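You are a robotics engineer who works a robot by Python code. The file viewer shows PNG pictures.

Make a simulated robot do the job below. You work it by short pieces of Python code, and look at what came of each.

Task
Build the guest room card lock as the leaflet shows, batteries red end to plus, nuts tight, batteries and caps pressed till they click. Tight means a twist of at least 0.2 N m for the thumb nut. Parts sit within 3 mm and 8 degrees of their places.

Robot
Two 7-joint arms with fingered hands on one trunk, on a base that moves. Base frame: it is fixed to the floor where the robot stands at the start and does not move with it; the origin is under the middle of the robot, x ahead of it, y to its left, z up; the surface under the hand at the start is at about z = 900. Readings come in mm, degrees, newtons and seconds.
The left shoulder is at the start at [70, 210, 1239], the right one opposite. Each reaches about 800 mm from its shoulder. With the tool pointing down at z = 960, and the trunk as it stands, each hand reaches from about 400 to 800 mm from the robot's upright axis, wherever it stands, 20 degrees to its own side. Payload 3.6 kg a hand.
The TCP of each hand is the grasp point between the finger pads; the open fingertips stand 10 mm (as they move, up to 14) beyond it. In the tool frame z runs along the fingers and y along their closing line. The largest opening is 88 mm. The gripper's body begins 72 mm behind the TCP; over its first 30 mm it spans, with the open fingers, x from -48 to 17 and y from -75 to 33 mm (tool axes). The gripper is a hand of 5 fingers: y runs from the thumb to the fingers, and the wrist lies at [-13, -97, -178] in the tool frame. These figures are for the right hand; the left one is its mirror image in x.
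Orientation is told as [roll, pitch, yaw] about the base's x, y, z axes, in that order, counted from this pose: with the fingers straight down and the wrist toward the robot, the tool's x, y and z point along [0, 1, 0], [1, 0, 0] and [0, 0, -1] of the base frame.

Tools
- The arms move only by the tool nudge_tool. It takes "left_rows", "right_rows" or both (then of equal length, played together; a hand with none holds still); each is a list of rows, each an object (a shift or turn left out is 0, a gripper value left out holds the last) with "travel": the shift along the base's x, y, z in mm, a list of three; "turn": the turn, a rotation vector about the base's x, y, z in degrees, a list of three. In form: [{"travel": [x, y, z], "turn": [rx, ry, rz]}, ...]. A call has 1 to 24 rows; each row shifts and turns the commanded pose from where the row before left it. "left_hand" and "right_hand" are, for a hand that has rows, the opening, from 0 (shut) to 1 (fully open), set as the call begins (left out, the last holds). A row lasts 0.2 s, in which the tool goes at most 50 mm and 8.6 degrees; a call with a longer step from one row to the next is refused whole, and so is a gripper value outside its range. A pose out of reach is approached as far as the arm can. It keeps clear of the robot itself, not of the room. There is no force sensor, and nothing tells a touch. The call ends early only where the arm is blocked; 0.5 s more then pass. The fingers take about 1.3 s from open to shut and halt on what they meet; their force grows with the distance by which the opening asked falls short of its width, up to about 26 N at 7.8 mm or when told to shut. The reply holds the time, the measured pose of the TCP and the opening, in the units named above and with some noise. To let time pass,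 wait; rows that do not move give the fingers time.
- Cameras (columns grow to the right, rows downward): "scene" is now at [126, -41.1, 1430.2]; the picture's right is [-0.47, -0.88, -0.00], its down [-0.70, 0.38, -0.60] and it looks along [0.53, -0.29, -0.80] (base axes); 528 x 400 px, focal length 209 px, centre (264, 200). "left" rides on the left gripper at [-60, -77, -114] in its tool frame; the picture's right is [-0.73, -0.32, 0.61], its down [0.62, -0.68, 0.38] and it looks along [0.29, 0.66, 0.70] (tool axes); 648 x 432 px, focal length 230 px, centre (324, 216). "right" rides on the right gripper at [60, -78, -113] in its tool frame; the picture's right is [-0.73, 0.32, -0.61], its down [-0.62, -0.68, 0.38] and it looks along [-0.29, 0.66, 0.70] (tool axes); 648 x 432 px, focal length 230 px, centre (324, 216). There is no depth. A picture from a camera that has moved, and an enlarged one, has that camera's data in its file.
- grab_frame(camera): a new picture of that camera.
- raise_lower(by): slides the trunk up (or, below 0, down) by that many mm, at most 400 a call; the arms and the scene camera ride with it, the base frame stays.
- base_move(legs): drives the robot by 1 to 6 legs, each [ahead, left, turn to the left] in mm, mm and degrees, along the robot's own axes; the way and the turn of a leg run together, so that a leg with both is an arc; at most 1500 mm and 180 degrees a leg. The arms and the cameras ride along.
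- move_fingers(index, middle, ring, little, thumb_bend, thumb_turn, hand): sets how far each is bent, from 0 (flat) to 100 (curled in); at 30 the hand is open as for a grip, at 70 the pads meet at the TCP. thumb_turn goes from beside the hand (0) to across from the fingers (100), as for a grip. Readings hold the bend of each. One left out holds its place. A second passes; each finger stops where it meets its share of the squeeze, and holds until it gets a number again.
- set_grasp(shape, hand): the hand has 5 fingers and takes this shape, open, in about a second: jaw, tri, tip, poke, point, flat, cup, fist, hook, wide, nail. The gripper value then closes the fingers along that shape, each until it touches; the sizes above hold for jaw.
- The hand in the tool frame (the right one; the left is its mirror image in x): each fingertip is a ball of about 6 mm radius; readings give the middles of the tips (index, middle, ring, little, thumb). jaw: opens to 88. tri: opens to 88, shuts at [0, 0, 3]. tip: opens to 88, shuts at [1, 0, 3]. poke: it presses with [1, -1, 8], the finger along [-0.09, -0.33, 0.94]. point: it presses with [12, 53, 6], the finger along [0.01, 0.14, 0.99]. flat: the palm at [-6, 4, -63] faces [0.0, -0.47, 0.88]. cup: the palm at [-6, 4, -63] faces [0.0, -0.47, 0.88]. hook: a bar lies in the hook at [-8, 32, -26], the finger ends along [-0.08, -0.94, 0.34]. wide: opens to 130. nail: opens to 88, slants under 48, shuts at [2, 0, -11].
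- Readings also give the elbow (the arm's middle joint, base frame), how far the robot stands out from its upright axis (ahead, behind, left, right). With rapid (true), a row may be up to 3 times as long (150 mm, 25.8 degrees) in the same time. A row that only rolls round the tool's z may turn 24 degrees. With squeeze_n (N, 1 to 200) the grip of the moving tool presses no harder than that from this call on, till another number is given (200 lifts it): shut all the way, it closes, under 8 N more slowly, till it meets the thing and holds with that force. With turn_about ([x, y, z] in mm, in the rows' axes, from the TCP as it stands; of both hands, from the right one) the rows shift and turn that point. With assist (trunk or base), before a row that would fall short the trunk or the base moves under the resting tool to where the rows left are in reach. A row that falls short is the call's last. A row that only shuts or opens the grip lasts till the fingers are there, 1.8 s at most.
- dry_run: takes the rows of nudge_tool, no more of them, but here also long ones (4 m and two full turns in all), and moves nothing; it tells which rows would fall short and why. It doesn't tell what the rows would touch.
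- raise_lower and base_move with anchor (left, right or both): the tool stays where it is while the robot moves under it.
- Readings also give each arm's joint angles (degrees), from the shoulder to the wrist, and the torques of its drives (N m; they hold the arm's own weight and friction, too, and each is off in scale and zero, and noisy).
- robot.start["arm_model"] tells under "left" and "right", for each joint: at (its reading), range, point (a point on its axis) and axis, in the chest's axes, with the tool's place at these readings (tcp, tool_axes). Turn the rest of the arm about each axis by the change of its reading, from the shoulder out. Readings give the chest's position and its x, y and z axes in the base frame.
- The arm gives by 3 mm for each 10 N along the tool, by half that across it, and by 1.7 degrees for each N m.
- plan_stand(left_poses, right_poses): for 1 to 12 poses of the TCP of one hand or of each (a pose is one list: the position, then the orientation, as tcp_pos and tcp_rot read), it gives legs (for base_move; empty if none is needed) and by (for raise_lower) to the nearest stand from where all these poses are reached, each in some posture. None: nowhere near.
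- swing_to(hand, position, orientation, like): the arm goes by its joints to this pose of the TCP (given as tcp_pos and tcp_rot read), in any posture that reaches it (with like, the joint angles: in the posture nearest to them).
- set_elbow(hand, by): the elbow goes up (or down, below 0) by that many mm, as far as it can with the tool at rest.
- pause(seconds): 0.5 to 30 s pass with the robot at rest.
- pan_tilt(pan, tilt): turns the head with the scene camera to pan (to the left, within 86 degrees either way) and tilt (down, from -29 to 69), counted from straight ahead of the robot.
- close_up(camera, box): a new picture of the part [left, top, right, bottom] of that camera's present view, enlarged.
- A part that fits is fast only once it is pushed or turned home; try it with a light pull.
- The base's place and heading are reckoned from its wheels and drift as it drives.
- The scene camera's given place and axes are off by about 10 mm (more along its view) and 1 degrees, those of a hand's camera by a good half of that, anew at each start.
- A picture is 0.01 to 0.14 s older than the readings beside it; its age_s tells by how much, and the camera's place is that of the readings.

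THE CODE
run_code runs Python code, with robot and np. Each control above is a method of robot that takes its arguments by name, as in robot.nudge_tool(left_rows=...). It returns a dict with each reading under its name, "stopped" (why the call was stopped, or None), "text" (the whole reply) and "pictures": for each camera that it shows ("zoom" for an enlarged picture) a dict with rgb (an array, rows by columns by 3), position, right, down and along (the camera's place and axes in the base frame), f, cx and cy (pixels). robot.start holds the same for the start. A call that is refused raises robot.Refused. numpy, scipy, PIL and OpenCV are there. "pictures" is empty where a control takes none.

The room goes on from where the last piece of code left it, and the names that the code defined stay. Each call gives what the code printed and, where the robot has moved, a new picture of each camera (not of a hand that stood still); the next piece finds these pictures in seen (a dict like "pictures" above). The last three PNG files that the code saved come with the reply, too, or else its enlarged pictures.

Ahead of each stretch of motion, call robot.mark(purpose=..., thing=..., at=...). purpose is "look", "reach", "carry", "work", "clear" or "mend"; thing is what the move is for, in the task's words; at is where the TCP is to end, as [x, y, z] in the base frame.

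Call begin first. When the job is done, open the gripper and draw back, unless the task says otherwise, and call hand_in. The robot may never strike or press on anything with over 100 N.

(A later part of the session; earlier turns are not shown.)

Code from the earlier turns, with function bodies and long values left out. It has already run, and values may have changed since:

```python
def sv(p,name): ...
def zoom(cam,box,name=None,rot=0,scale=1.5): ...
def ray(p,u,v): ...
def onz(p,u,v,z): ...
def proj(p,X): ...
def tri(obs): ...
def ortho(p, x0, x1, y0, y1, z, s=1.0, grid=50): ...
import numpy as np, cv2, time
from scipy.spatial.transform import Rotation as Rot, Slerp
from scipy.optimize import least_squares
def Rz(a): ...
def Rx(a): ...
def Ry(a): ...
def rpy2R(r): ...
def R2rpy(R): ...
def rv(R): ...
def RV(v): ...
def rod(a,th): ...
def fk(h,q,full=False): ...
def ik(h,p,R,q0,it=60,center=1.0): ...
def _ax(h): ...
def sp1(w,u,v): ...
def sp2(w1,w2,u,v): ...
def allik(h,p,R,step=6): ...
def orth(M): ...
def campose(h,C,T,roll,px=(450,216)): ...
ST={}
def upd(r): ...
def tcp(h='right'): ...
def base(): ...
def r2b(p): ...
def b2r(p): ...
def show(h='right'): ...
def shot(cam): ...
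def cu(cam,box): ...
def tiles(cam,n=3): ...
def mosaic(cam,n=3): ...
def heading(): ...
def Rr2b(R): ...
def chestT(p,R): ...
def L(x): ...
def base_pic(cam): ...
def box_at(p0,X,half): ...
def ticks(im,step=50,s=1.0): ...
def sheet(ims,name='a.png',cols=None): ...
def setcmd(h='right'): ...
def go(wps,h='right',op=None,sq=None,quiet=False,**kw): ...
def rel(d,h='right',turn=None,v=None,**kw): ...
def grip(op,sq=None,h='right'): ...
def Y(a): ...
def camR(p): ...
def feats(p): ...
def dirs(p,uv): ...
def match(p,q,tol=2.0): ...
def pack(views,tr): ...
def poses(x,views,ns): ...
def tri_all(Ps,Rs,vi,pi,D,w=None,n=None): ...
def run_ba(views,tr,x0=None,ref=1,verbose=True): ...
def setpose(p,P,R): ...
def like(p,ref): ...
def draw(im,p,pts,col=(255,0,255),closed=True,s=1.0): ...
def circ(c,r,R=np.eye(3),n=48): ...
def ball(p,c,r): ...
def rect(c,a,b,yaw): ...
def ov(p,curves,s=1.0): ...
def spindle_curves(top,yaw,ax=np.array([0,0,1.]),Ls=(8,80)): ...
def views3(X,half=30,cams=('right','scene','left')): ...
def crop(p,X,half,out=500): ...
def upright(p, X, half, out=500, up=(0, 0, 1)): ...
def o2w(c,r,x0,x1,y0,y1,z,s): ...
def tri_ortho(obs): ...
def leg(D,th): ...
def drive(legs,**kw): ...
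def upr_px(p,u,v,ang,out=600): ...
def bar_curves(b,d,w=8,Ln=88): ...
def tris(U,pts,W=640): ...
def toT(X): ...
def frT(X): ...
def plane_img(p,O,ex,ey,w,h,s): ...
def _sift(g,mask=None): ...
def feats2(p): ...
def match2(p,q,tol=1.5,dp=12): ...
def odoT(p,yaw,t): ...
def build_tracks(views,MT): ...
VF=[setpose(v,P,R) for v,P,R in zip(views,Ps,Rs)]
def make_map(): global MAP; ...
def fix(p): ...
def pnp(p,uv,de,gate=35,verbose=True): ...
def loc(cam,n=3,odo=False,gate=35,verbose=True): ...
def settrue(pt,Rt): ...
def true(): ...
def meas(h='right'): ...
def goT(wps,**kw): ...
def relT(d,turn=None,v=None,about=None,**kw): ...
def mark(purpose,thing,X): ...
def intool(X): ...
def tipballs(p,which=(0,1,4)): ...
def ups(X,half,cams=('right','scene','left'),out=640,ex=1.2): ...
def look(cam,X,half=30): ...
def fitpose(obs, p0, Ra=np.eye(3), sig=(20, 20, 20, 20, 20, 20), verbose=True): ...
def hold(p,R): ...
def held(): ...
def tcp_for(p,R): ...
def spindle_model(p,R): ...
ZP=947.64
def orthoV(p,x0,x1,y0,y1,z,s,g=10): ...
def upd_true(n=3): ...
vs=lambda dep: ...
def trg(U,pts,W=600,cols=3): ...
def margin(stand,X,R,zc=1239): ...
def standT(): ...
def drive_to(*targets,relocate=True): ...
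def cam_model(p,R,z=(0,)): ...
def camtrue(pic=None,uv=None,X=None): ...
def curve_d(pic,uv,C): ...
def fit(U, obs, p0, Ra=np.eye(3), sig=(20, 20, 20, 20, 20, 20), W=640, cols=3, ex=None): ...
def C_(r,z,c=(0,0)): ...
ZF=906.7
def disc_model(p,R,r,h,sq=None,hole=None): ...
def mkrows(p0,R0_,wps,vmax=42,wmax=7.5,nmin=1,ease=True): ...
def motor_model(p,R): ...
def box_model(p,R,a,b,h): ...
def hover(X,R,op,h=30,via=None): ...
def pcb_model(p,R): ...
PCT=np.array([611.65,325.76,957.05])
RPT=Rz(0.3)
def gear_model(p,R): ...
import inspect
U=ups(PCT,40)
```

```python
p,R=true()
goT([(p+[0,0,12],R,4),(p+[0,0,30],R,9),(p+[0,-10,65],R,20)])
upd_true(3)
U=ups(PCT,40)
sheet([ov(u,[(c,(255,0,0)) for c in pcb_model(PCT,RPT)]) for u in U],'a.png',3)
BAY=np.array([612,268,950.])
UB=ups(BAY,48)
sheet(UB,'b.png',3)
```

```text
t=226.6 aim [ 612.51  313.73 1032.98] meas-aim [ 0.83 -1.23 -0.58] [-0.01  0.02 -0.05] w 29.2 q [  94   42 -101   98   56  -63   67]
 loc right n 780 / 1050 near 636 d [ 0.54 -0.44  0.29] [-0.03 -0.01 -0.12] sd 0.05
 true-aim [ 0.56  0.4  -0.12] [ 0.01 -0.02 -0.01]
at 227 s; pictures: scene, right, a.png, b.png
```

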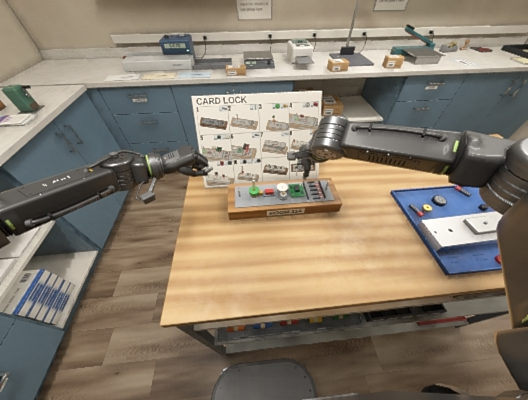

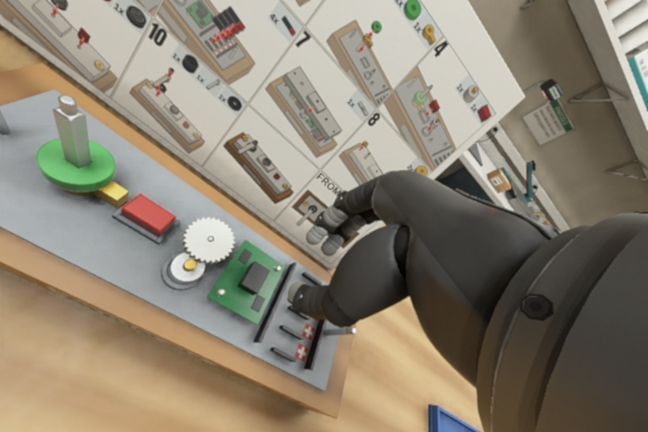

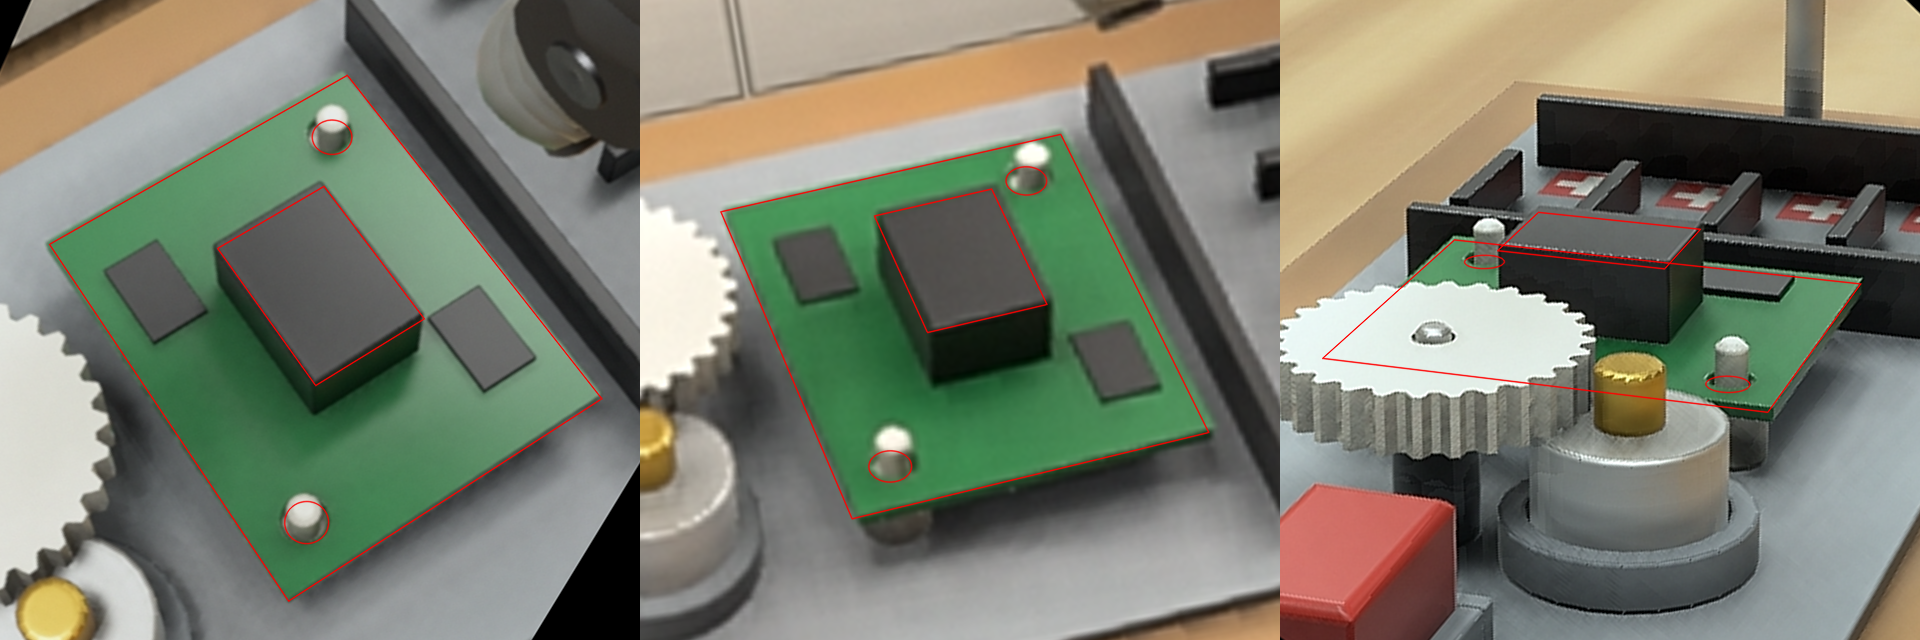

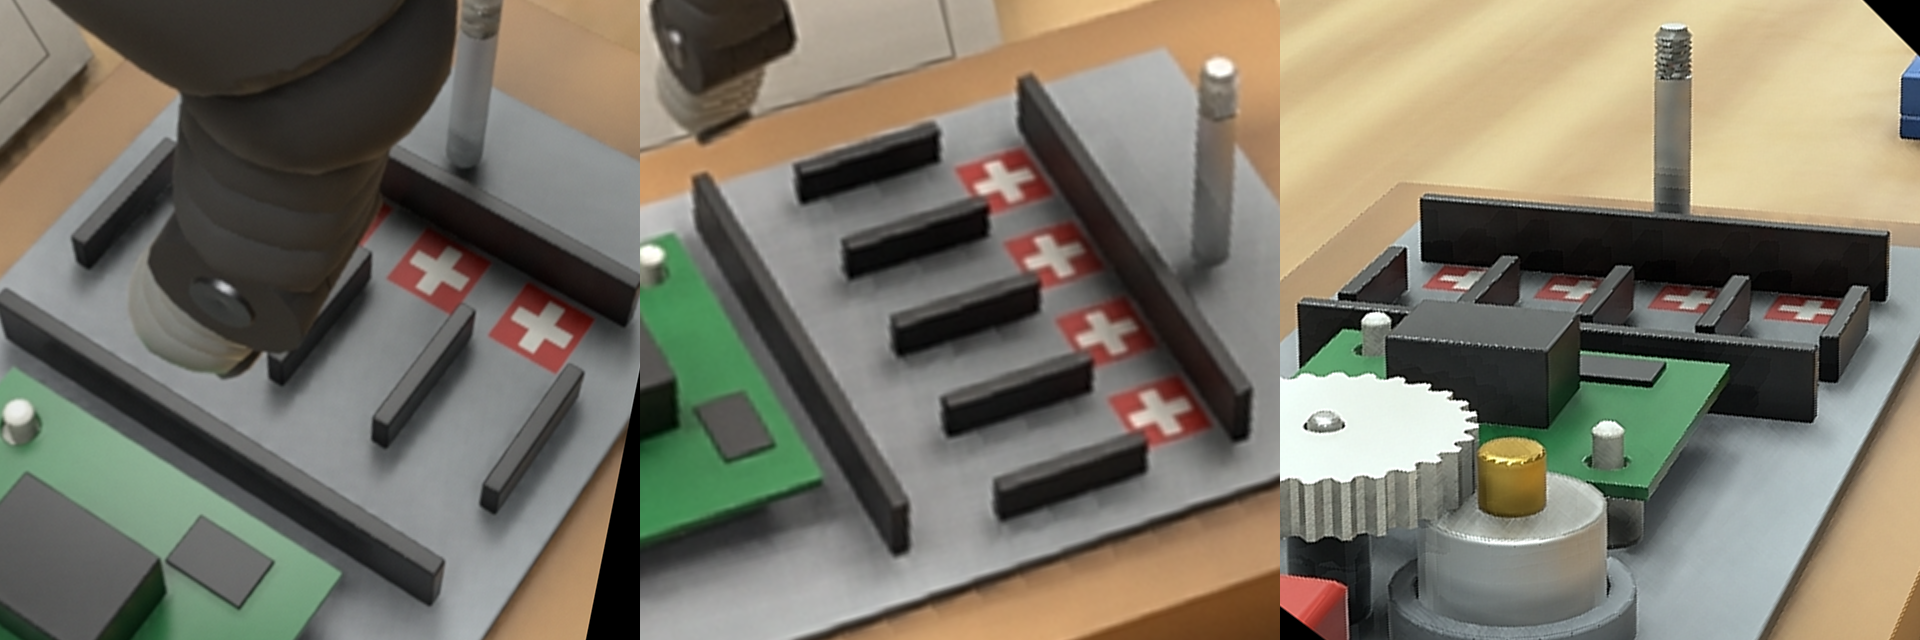

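```python
loc('left',3);loc('scene',3)
UB=ups(BAY,48,out=960)
sheet(UB[:2],'a.png',2);sheet(UB[2:],'b.png',1)
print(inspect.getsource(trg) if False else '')
import re
src=open('lib0.py').read()
print(len(src));print(src[:9000])
```

```text
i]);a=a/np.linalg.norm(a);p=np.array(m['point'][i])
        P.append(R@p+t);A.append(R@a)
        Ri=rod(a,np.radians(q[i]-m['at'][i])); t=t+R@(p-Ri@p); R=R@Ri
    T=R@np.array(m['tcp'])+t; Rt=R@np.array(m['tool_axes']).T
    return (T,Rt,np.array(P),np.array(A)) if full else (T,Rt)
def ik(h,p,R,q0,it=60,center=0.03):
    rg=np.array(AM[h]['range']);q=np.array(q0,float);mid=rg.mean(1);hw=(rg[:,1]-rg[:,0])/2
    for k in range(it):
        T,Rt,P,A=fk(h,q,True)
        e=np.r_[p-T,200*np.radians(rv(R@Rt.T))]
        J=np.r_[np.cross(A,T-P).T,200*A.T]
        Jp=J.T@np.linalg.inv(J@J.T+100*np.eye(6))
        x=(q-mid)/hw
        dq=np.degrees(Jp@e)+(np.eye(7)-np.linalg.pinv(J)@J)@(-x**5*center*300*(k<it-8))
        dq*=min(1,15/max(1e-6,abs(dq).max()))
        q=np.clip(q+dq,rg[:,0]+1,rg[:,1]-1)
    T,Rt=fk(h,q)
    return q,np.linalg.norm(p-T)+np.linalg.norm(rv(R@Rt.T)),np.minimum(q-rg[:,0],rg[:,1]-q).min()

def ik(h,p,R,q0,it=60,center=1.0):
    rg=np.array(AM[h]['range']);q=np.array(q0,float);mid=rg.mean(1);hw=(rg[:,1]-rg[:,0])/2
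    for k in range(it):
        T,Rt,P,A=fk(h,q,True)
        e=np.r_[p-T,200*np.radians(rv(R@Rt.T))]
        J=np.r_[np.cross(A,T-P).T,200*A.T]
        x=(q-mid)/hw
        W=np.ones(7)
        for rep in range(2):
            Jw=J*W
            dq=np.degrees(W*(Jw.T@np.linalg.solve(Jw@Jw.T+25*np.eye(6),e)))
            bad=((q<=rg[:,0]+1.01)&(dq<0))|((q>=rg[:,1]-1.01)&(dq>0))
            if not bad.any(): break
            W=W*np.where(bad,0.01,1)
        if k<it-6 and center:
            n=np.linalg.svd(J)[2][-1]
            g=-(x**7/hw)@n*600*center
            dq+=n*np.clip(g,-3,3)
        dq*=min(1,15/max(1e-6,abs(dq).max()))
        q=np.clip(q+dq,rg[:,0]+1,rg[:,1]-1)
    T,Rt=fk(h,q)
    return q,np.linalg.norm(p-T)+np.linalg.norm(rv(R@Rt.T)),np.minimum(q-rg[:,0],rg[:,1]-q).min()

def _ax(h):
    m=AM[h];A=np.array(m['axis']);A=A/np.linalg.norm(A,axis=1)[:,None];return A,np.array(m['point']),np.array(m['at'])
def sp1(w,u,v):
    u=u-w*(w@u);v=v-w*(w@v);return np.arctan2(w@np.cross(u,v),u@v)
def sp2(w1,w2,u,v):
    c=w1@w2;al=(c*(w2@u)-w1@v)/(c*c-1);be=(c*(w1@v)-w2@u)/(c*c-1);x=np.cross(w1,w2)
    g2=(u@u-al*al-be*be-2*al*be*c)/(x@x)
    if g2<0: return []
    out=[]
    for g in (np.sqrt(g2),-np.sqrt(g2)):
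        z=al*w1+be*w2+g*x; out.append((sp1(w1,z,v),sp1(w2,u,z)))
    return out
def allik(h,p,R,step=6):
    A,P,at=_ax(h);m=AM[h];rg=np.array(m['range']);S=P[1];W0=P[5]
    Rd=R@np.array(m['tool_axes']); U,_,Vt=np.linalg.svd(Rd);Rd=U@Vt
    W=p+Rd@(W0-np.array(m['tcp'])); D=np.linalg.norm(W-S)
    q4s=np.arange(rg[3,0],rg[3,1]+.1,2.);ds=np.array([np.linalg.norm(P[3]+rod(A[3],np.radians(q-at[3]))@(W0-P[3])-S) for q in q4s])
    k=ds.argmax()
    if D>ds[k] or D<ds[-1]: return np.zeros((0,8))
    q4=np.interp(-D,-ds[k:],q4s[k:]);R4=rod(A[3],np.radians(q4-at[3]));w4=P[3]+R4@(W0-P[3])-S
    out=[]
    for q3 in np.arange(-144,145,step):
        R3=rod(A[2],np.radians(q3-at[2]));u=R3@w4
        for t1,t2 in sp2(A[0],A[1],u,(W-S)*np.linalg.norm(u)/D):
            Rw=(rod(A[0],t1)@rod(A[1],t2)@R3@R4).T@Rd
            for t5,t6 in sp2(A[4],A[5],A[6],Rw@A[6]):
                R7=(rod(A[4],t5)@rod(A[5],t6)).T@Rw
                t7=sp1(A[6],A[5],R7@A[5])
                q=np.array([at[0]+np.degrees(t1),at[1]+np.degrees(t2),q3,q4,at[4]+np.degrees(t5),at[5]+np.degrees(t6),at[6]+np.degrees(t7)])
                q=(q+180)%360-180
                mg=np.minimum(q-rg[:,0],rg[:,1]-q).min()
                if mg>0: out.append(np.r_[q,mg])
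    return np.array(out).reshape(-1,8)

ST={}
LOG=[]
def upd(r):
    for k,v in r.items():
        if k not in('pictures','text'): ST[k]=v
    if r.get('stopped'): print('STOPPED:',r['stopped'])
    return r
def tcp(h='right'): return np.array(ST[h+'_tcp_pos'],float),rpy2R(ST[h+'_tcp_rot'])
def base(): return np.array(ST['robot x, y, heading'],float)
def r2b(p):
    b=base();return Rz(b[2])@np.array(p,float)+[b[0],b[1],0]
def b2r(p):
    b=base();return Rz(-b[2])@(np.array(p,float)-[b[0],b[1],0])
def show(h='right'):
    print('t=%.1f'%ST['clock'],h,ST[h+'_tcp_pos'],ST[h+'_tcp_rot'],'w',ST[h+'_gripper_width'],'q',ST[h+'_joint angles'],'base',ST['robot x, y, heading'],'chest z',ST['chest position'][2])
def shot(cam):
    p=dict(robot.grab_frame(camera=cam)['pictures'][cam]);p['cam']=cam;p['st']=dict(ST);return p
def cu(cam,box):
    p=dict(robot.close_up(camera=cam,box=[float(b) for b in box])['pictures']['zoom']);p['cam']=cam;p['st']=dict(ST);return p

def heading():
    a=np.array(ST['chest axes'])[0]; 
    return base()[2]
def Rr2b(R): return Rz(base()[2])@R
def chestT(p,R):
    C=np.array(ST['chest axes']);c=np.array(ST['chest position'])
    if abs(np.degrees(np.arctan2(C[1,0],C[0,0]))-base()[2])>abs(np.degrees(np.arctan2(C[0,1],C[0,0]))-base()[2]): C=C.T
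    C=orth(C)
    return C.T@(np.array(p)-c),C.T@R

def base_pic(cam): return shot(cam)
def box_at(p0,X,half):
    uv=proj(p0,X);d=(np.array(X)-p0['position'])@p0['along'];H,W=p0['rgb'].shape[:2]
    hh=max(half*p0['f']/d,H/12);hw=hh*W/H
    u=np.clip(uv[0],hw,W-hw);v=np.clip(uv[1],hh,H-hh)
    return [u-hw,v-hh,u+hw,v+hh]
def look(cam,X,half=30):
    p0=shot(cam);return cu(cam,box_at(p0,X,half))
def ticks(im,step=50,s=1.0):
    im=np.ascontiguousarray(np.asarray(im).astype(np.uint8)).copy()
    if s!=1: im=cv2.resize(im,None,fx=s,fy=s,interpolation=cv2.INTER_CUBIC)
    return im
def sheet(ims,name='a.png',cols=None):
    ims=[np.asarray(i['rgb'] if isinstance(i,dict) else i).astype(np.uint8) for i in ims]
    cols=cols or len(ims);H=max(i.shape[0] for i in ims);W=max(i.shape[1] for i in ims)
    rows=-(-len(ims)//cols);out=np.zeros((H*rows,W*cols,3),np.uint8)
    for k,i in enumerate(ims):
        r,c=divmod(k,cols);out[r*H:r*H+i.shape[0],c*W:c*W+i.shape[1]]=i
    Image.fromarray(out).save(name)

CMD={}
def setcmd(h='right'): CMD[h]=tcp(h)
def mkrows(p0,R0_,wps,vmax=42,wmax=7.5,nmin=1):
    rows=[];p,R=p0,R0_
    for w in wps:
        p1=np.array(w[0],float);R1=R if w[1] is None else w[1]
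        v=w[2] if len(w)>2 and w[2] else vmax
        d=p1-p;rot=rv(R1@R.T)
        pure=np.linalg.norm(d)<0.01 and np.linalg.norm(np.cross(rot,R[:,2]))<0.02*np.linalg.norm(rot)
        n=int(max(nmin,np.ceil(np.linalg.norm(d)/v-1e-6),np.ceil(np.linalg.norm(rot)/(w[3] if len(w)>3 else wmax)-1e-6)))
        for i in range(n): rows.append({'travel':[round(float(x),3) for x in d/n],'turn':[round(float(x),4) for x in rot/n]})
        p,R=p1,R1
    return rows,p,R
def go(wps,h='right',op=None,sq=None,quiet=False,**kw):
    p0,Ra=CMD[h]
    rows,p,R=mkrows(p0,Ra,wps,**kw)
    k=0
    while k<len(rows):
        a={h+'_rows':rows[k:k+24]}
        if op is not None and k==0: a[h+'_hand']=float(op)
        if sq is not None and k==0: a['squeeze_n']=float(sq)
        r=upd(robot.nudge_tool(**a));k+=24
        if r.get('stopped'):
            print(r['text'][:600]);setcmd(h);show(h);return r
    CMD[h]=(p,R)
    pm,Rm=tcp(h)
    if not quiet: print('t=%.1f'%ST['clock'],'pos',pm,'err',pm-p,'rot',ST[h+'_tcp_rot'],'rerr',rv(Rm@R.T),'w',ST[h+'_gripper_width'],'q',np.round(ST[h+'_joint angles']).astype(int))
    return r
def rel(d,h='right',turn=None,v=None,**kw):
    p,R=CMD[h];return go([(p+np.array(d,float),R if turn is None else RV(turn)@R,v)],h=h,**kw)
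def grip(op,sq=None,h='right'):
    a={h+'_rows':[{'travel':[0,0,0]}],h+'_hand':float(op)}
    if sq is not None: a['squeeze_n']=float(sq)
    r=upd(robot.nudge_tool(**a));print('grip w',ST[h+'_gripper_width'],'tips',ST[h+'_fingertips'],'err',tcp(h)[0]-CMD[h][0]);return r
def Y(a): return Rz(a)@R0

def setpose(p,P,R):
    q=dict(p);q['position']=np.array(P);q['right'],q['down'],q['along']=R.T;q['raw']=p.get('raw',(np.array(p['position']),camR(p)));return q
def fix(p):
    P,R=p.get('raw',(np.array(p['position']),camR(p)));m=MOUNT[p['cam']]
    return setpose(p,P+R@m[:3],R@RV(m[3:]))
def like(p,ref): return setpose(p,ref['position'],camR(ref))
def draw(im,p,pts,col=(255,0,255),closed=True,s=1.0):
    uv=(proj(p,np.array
at 227 s; pictures: a.png, b.png
```

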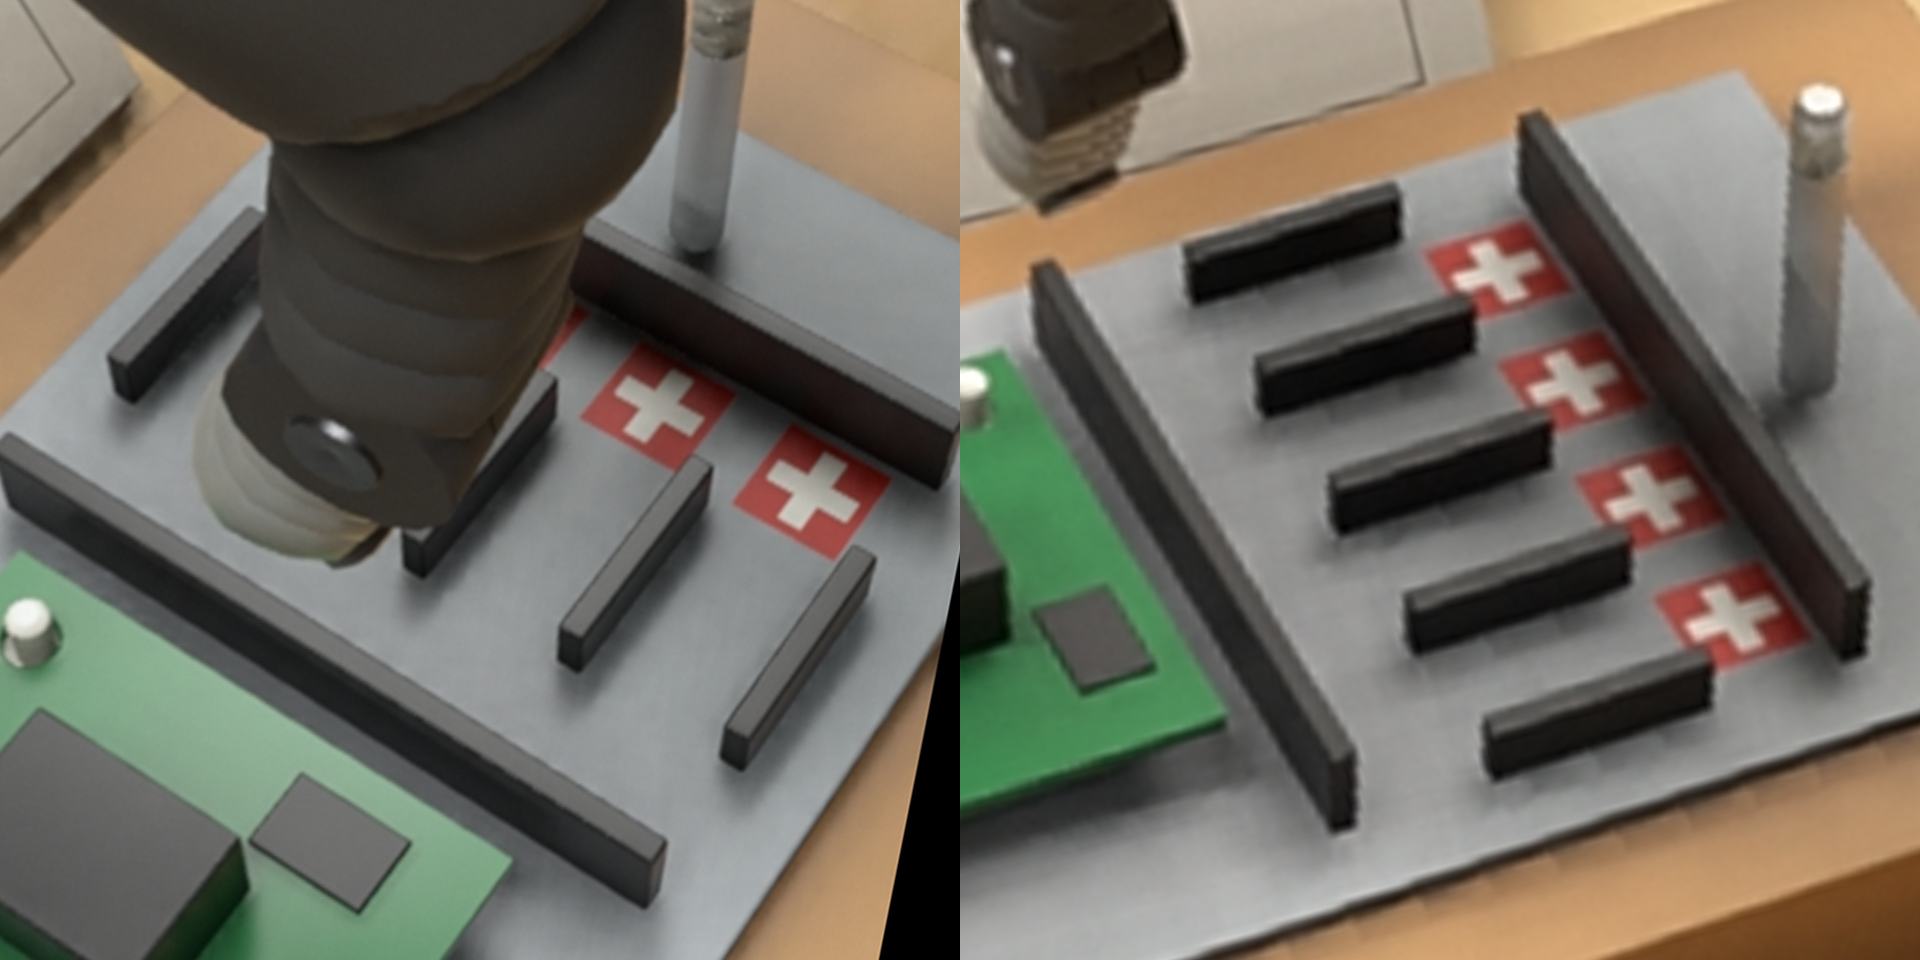

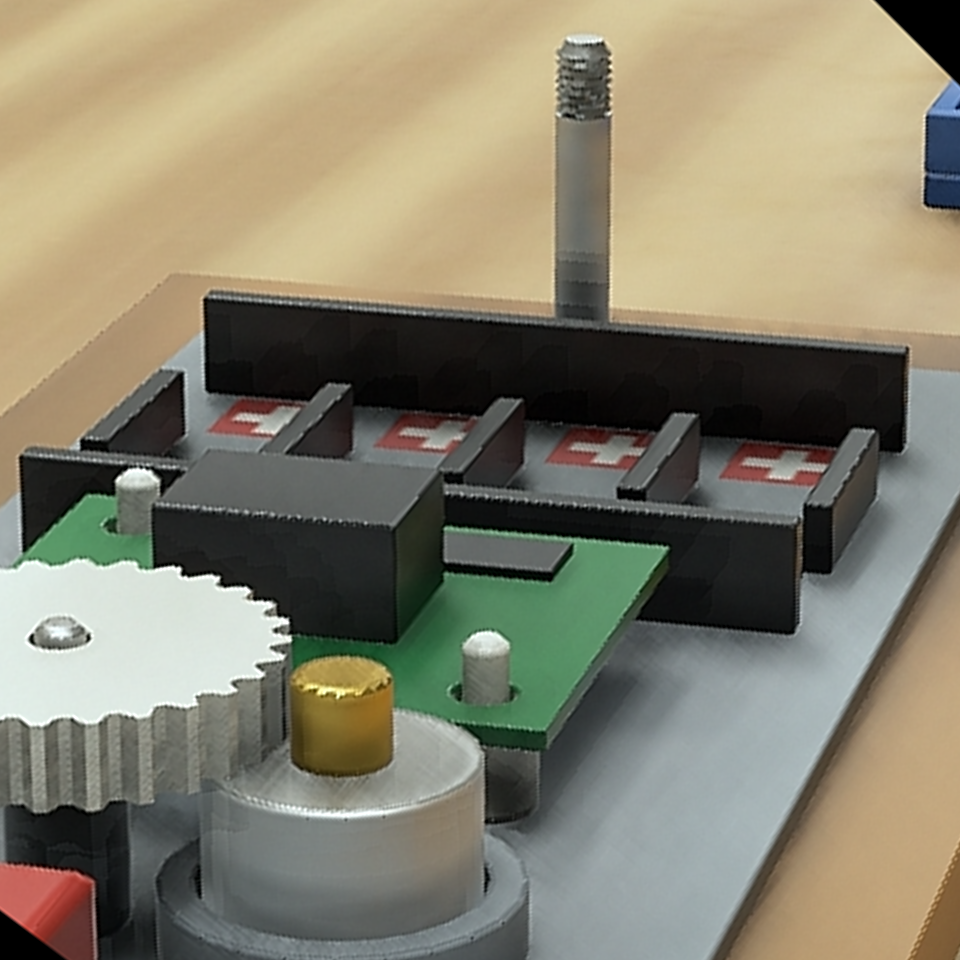

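```python
def dv(k,sx,sy,top): return lambda p,td,Ld,hd,Wi,tw,hw,Lw: [(k-2)*p+sx*td/2,sy*Ld,hd*top]
def wl(side,sx,outer,top): return lambda p,td,Ld,hd,Wi,tw,hw,Lw: [sx*Lw,side*(Wi+tw*outer),hw*top]
o=1920
obs=[(dv(0,1,1,1),[(724,727),(o+806,502)]),(dv(0,-1,1,1),[(745,737),(o+835,505)]),(dv(0,-1,1,0),[(741,771),(o+832,572)]),(dv(0,1,-1,1),[(855,546)]),(dv(0,-1,-1,1),[(876,556),(o+879,431)]),
(dv(1,1,1,1),[(561,628)]),(dv(1,-1,1,1),[(581,639)]),(dv(1,-1,1,0),[(578,673)]),(dv(1,1,-1,1),[(692,455)]),(dv(1,-1,-1,1),[(713,465),(o+699,415)]),
(dv(2,-1,1,0),[(422,577)]),(dv(2,-1,-1,1),[(557,378),(o+524,400)]),
(dv(4,1,1,1),[(108,355)]),(dv(4,-1,1,1),[(128,365)]),(dv(4,-1,1,0),[(131,404)]),(dv(4,1,-1,1),[(248,206)]),(dv(4,-1,-1,1),[(o+183,372)]),
(wl(1,-1,1,1),[(651,866),(o+798,524)]),(wl(1,-1,0,1),[(667,843)]),(wl(1,-1,1,0),[(647,907),(o+795,633)]),(wl(1,1,0,1),[(10,433)]),(wl(1,1,1,1),[(o+20,457)]),
(wl(-1,-1,0,1),[(949,432),(o+908,353)]),(wl(-1,-1,0,0),[(939,490),(o+904,452)]),(wl(-1,1,0,1),[(o+205,298)]),(wl(-1,1,0,0),[(o+207,391)])]
pB,RB=fit(UB,obs,np.array([612,268,ZP]),Rz(.2),sig=(5,5,.3,.1,.1,1),W=960,ex=[18,2.5,12,7,26,3,11,37])
print(trg(UB,[(1820,100),(o+584,40)],960,3))
print(onz(UB[0],697,232,ZP))
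```

```text
fit [611.9 267.9 948. ] tilt/yaw [-0.02  0.07  0.21] ex [18.33  2.34 11.74  6.79 26.16  2.34 10.41 37.89] sd [0.04 0.06 0.09 0.08 0.07 0.07 0.03 0.08 0.05 0.09 0.09 0.17 0.11 0.05] rms 0.16 max 0.70
(array([612.18, 226.99, 985.61]), 0.03)
[611.89 227.12 947.64]
at 227 s; pictures: none, as the robot has not moved
```

```python
BAYC=np.array([611.9,267.9,ZP]);SLOT=[BAYC+Rz(.2)@[(k-1.5)*18.33,0,7.2] for k in range(4)]
STUDR=np.array([612.0,227.05,985.65])
BT=[np.array([524,-56,ZF+7]),np.array([588,-266,ZF+7]),np.array([530,-425,ZF+7]),np.array([365,-485,ZF+7])]
def vis(X,V=VF):
    out=[]
    for i,v in enumerate(V):
        d=(np.array(X)-v['position'])@v['along']
        if d<=0: continue
        uv=proj(v,X);H,W=v['rgb'].shape[:2]
        if 20<uv[0]<W-20 and 20<uv[1]<H-20: out.append((i,v['cam'],round(v['f']/d,2)))
    return out
for b in BT: print(vis(b))
ims=[]
for b in BT:
    vs=sorted(vis(b),key=lambda t:-t[2])[:6]
    row=[ortho(VF[i],b[0]-40,b[0]+40,b[1]-40,b[1]+40,b[2],4) if False else upright(VF[i],b,40,320)['rgb'] for i,_,_ in vs]
    row+=[np.zeros((320,320,3),np.uint8)]*(6-len(row));ims+=row
sheet(ims,'a.png',6)
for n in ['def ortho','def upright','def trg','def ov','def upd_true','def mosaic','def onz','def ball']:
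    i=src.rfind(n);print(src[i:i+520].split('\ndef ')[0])
```

```text
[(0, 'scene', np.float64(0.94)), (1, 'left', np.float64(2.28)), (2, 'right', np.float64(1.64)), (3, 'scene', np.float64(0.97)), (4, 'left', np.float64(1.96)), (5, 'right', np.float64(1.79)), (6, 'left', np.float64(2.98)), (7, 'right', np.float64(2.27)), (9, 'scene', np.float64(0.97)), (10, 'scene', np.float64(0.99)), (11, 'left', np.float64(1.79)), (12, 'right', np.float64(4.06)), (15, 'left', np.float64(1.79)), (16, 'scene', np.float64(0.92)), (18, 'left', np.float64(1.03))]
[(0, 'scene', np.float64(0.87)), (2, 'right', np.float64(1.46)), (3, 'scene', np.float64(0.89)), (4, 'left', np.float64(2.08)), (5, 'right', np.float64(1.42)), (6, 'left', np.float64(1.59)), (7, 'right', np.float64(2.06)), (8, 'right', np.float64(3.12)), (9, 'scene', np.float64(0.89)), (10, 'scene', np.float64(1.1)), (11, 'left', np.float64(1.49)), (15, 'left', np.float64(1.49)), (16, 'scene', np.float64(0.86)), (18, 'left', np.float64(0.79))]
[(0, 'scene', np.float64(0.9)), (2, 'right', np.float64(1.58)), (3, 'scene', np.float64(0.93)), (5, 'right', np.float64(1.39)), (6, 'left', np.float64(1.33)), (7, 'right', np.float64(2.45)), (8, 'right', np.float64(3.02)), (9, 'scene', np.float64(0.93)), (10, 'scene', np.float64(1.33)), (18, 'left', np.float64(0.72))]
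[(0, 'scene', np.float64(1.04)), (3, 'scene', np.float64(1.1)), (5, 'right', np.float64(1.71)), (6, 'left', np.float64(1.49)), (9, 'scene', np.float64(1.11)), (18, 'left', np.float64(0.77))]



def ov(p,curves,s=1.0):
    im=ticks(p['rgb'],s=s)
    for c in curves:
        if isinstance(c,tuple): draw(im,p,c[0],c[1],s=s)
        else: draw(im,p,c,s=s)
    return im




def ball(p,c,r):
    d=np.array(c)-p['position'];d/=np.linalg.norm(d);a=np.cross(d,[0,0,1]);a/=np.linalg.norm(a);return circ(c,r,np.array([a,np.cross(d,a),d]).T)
at 227 s; pictures: a.png
```

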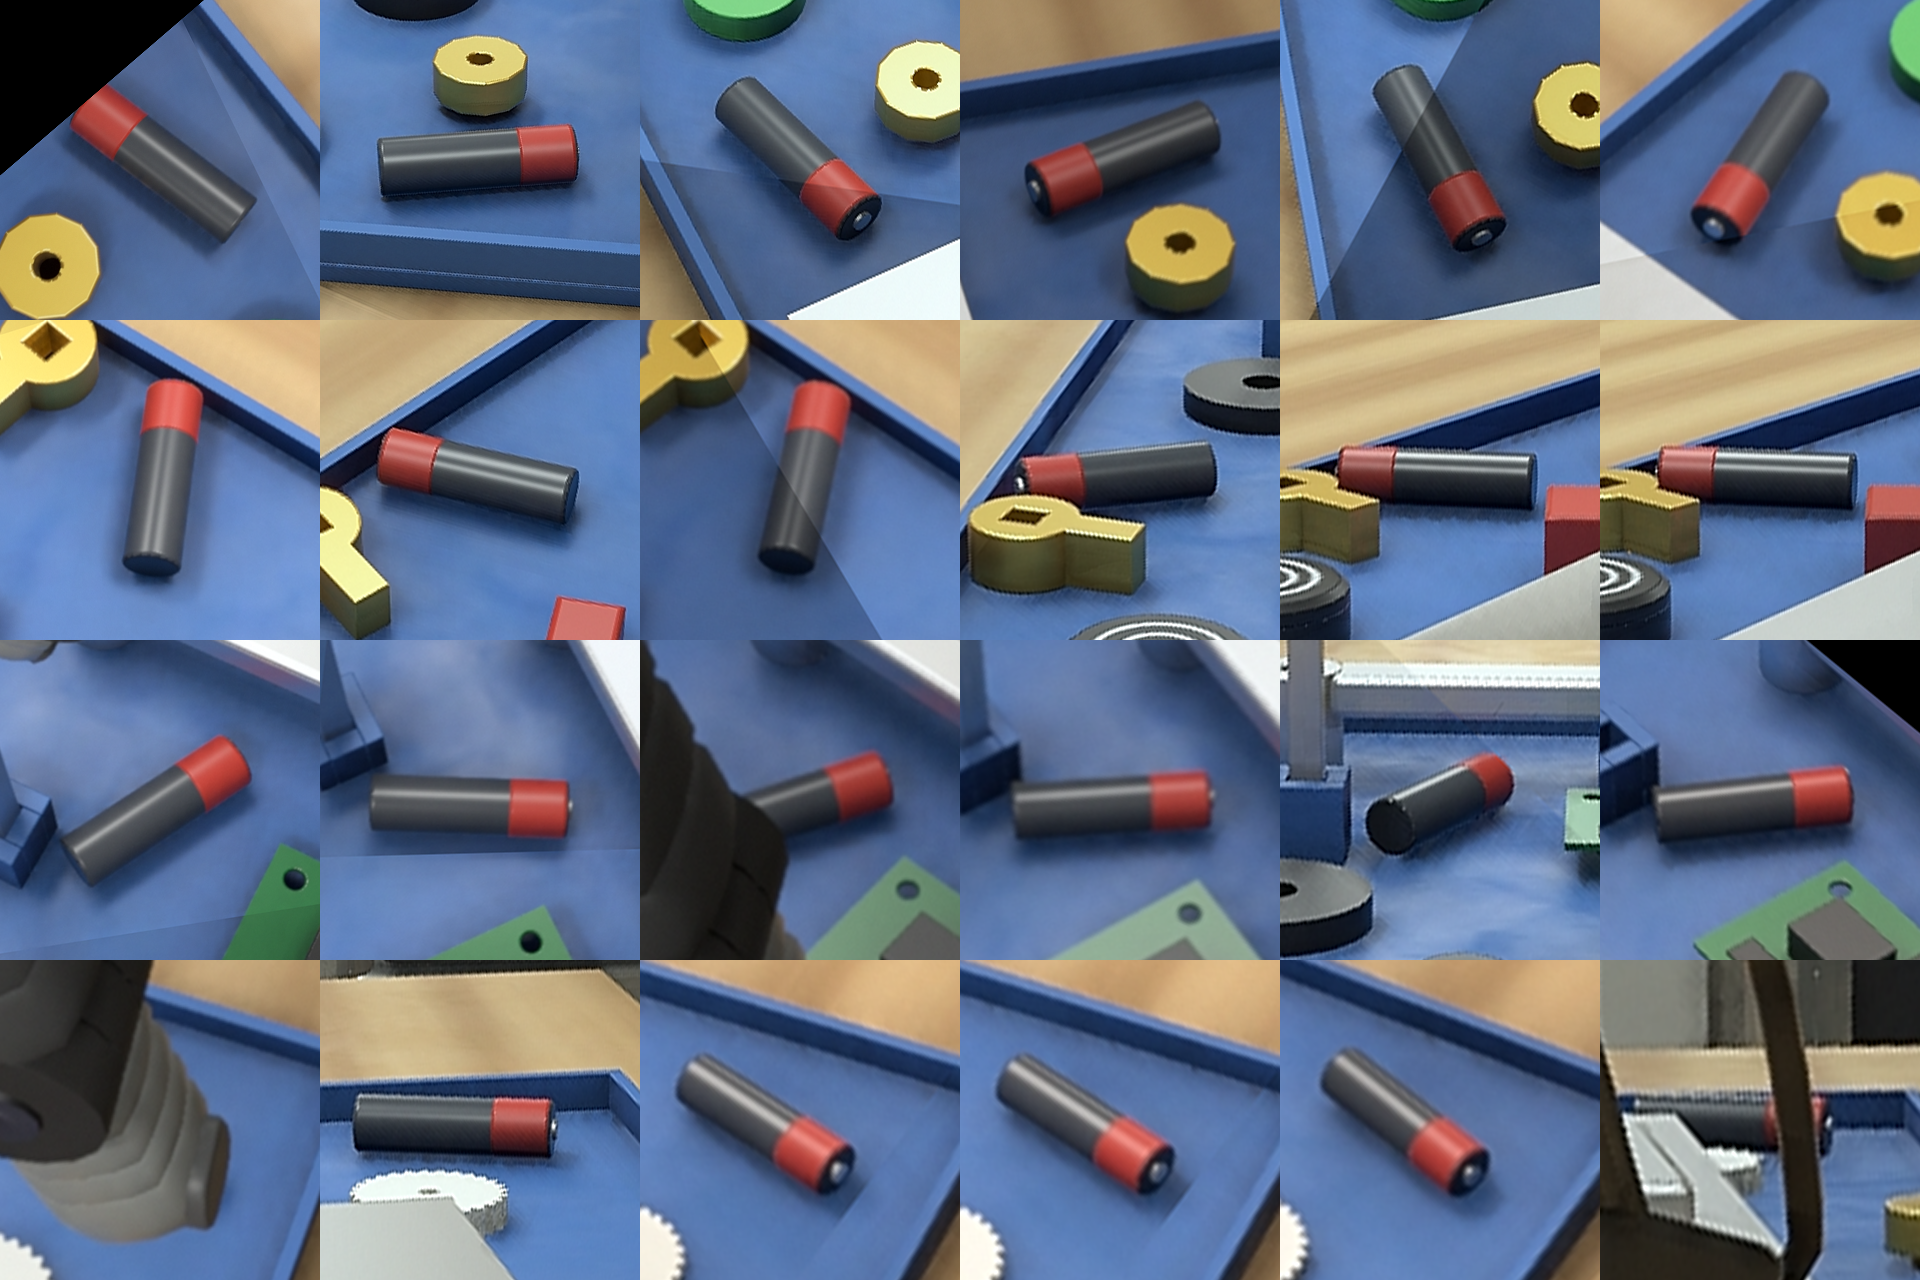

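```python
code='''
from scipy.ndimage import map_coordinates,gaussian_filter
def efit(U,edges,p0,Ra,sig=(5,5,5,5,5,5),ex=(),rng=(3,2,1.2,.8,.6),masks=None,verbose=True,exsig=1.0):
    # edges(pic,p,R,*ex) -> points (N,3), tangents (N,3) in the world, for a fixed N
    ex=np.array(ex,float);x=np.zeros(6+len(ex))
    IM=[gaussian_filter(u['rgb'].astype(float),(1.5,1.5,0)) for u in U]
    def pose(x): return p0+x[:3],RV(x[3:6])@Ra
    for r_ in rng:
        obs=[];p,R=pose(x);frozen=[]
        for k,u in enumerate(U):
            P,T,ok=edges(u,p,R,*(ex+x[6:]));uv=proj(u,P);t=proj(u,P+T*.2)-uv;t/=np.linalg.norm(t,axis=1)[:,None]+1e-9;n=np.c_[-t[:,1],t[:,0]]
            s=u['f']/np.linalg.norm(p-u['position']);H,W=u['rgb'].shape[:2]
            ok=ok&(uv[:,0]>8)&(uv[:,0]<W-8)&(uv[:,1]>8)&(uv[:,1]<H-8)
            if masks and masks[k] is not None:
                for poly in masks[k]: ok=ok&np.array([cv2.pointPolygonTest(np.array(poly,np.float32),(float(a),float(b)),False)<0 for a,b in uv])
            d=np.linspace(-r_*s,r_*s,41);Q=uv[:,None]+d[None,:,None]*n[:,None]
            v=np.stack([map_coordinates(IM[k][...,c],[Q[...,1]-.5,Q[...,0]-.5],order=1,mode='nearest') for c in range(3)],-1)
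            ch=v/(v.sum(-1,keepdims=True)+40)*250
            g=np.sqrt((np.gradient(v,axis=1)**2).sum(-1)*.25+(np.gradient(ch,axis=1)**2).sum(-1))/(d[1]-d[0])*s
            j=(g*np.exp(-.5*(d/(r_*s))**2)).argmax(1);gm=g[np.arange(len(j)),j]
            ok=ok&(j>0)&(j<40)&(gm>8)
            obs.append((k,ok,Q[np.arange(len(j)),j],n,s))
        def res(x,full=False):
            p,R=pose(x);r=[]
            for k,ok,q,n,s in obs:
                P,T,_=edges(U[k],p,R,*(ex+x[6:]));r.append((((proj(U[k],P)-q)*n).sum(1)/s)[ok])
            r=np.concatenate(r)
            return r if full else np.r_[r/0.25,x[:6]/np.array(sig),x[6:]/exsig]
        S=least_squares(res,x,loss='cauchy',f_scale=1.0);x=S.x
    p,R=pose(x);r=res(x,True);sd=np.sqrt(np.diag(np.linalg.pinv(S.jac.T@S.jac)))
    if verbose: print('efit',p,'rx,ry,yaw',Rot.from_matrix(R).as_euler('xyz',degrees=True),'ex',ex+x[6:],'sd',sd[:6],'n',len(r),'med %.2f'%np.median(abs(r)))
    return p,R
def e_circle(u,p,R,c,ax,r,mode,n=48):
    # rim of a cylinder; mode +1/-1: end face looking along +/-ax ; 0: band on the side; 2: flat drawing
    a=R@np.array(ax,float);C=p+R@np.array(c,float);e1=np.cross(ax,[0,1,0]) if abs(ax[1])<.9 else np.cross(ax,[1,0,0]);e1=R@(e1/np.linalg.norm(e1));e2=np.cross(a,e1)
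    th=np.arange(n)*2*np.pi/n;N=np.cos(th)[:,None]*e1+np.sin(th)[:,None]*e2;P=C+r*N;T=np.cross(a,N);v=u['position']-P;v/=np.linalg.norm(v,axis=1)[:,None]
    side=(N*v).sum(1)>.15;face=(v@a)*mode>.1
    return P,T,(np.ones(n,bool) if mode==2 else side if mode==0 else side|face)
def e_sil(u,p,R,c,ax,r,t0,t1,n=20):
    a=R@np.array(ax,float);C=p+R@np.array(c,float);v=u['position']-C;v=v-a*(v@a);D=np.linalg.norm(v);v/=D;w=np.cross(a,v);cs=r/D;out=[]
    t=np.linspace(t0,t1,n)[:,None]
    P=np.r_[C+r*(cs*v+np.sqrt(1-cs*cs)*w)+t*a,C+r*(cs*v-np.sqrt(1-cs*cs)*w)+t*a]
    return P,np.tile(a,(2*n,1)),np.ones(2*n,bool)
def e_line(u,p,R,a,b,n=15,nrm=None):
    a=p+R@np.array(a,float);b=p+R@np.array(b,float);t=(np.arange(n)[:,None]+.5)/n;ok=True
    if nrm is not None: ok=any((R@np.array(m,float))@(u['position']-a)>0 for m in nrm)
    return a+t*(b-a),np.tile((b-a)/np.linalg.norm(b-a),(n,1)),np.full(n,ok)
def e_cat(*E): return tuple(np.concatenate([e[k] for e in E]) for k in range(3))
def e_show(U,edges,p,R,*ex):
    out=[]
    for u in U:
        im=ticks(u['rgb']);P,T,ok=edges(u,p,R,*ex)
        for a,b in proj(u,P[ok]): cv2.circle(im,(int(round(a-.5)),int(round(b-.5))),1,(0,255,0),-1)
        out.append(im)
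    return out
def e_bat(u,p,R,r=7.1,L=24.6,b=10.4):
    X=[1,0,0]
    return e_cat(e_sil(u,p,R,[0,0,0],X,r,-22,22),e_circle(u,p,R,[-L,0,0],X,r-.1,-1,32),e_circle(u,p,R,[L,0,0],X,r-.1,1,32),e_circle(u,p,R,[b,0,0],X,r,0,40))
'''
exec(code);open('lib0.py','a').write(code)
BY=[-165,26,-118,166];VS=[[12,6,1,7,4,5],[8,4,7,6,11,2],[8,7,5,6,10,0],[6,9,3,0]]
BP=[];ims=[]
for b,a,vs in zip(BT,BY,VS):
    U=[upright(VF[i],b,40,480) for i in vs]
    p,R=efit(U,e_bat,b,Rz(a),sig=(5,5,.5,.01,.01,5),ex=(7.1,24.6,10.4),rng=(4,3,2,1.2,.8));BP.append((p,R))
    ims+=e_show(U[:4],e_bat,p,R)
sheet(ims[:8],'a.png',4);sheet(ims[8:],'b.png',4)
```

```text
efit [524.99 -55.66 914.06] rx,ry,yaw [   0.     -0.   -165.22] ex [ 6.99 24.22  9.91] sd [0.03 0.02 0.04 0.01 0.01 0.08] n 584 med 0.11
efit [ 589.37 -266.38  914.22] rx,ry,yaw [-0.   -0.   27.75] ex [ 6.98 24.5   9.69] sd [0.03 0.03 0.03 0.01 0.01 0.09] n 617 med 0.11
efit [ 529.64 -421.96  914.04] rx,ry,yaw [   0.     -0.   -117.58] ex [ 6.91 24.21  9.88] sd [0.03 0.03 0.05 0.01 0.01 0.09] n 570 med 0.09
efit [ 368.23 -491.82  910.77] rx,ry,yaw [ -0.     0.   164.18] ex [ 7.16 22.82 15.99] sd [0.08 0.12 0.07 0.01 0.01 0.2 ] n 191 med 0.17
at 227 s; pictures: a.png, b.png
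```

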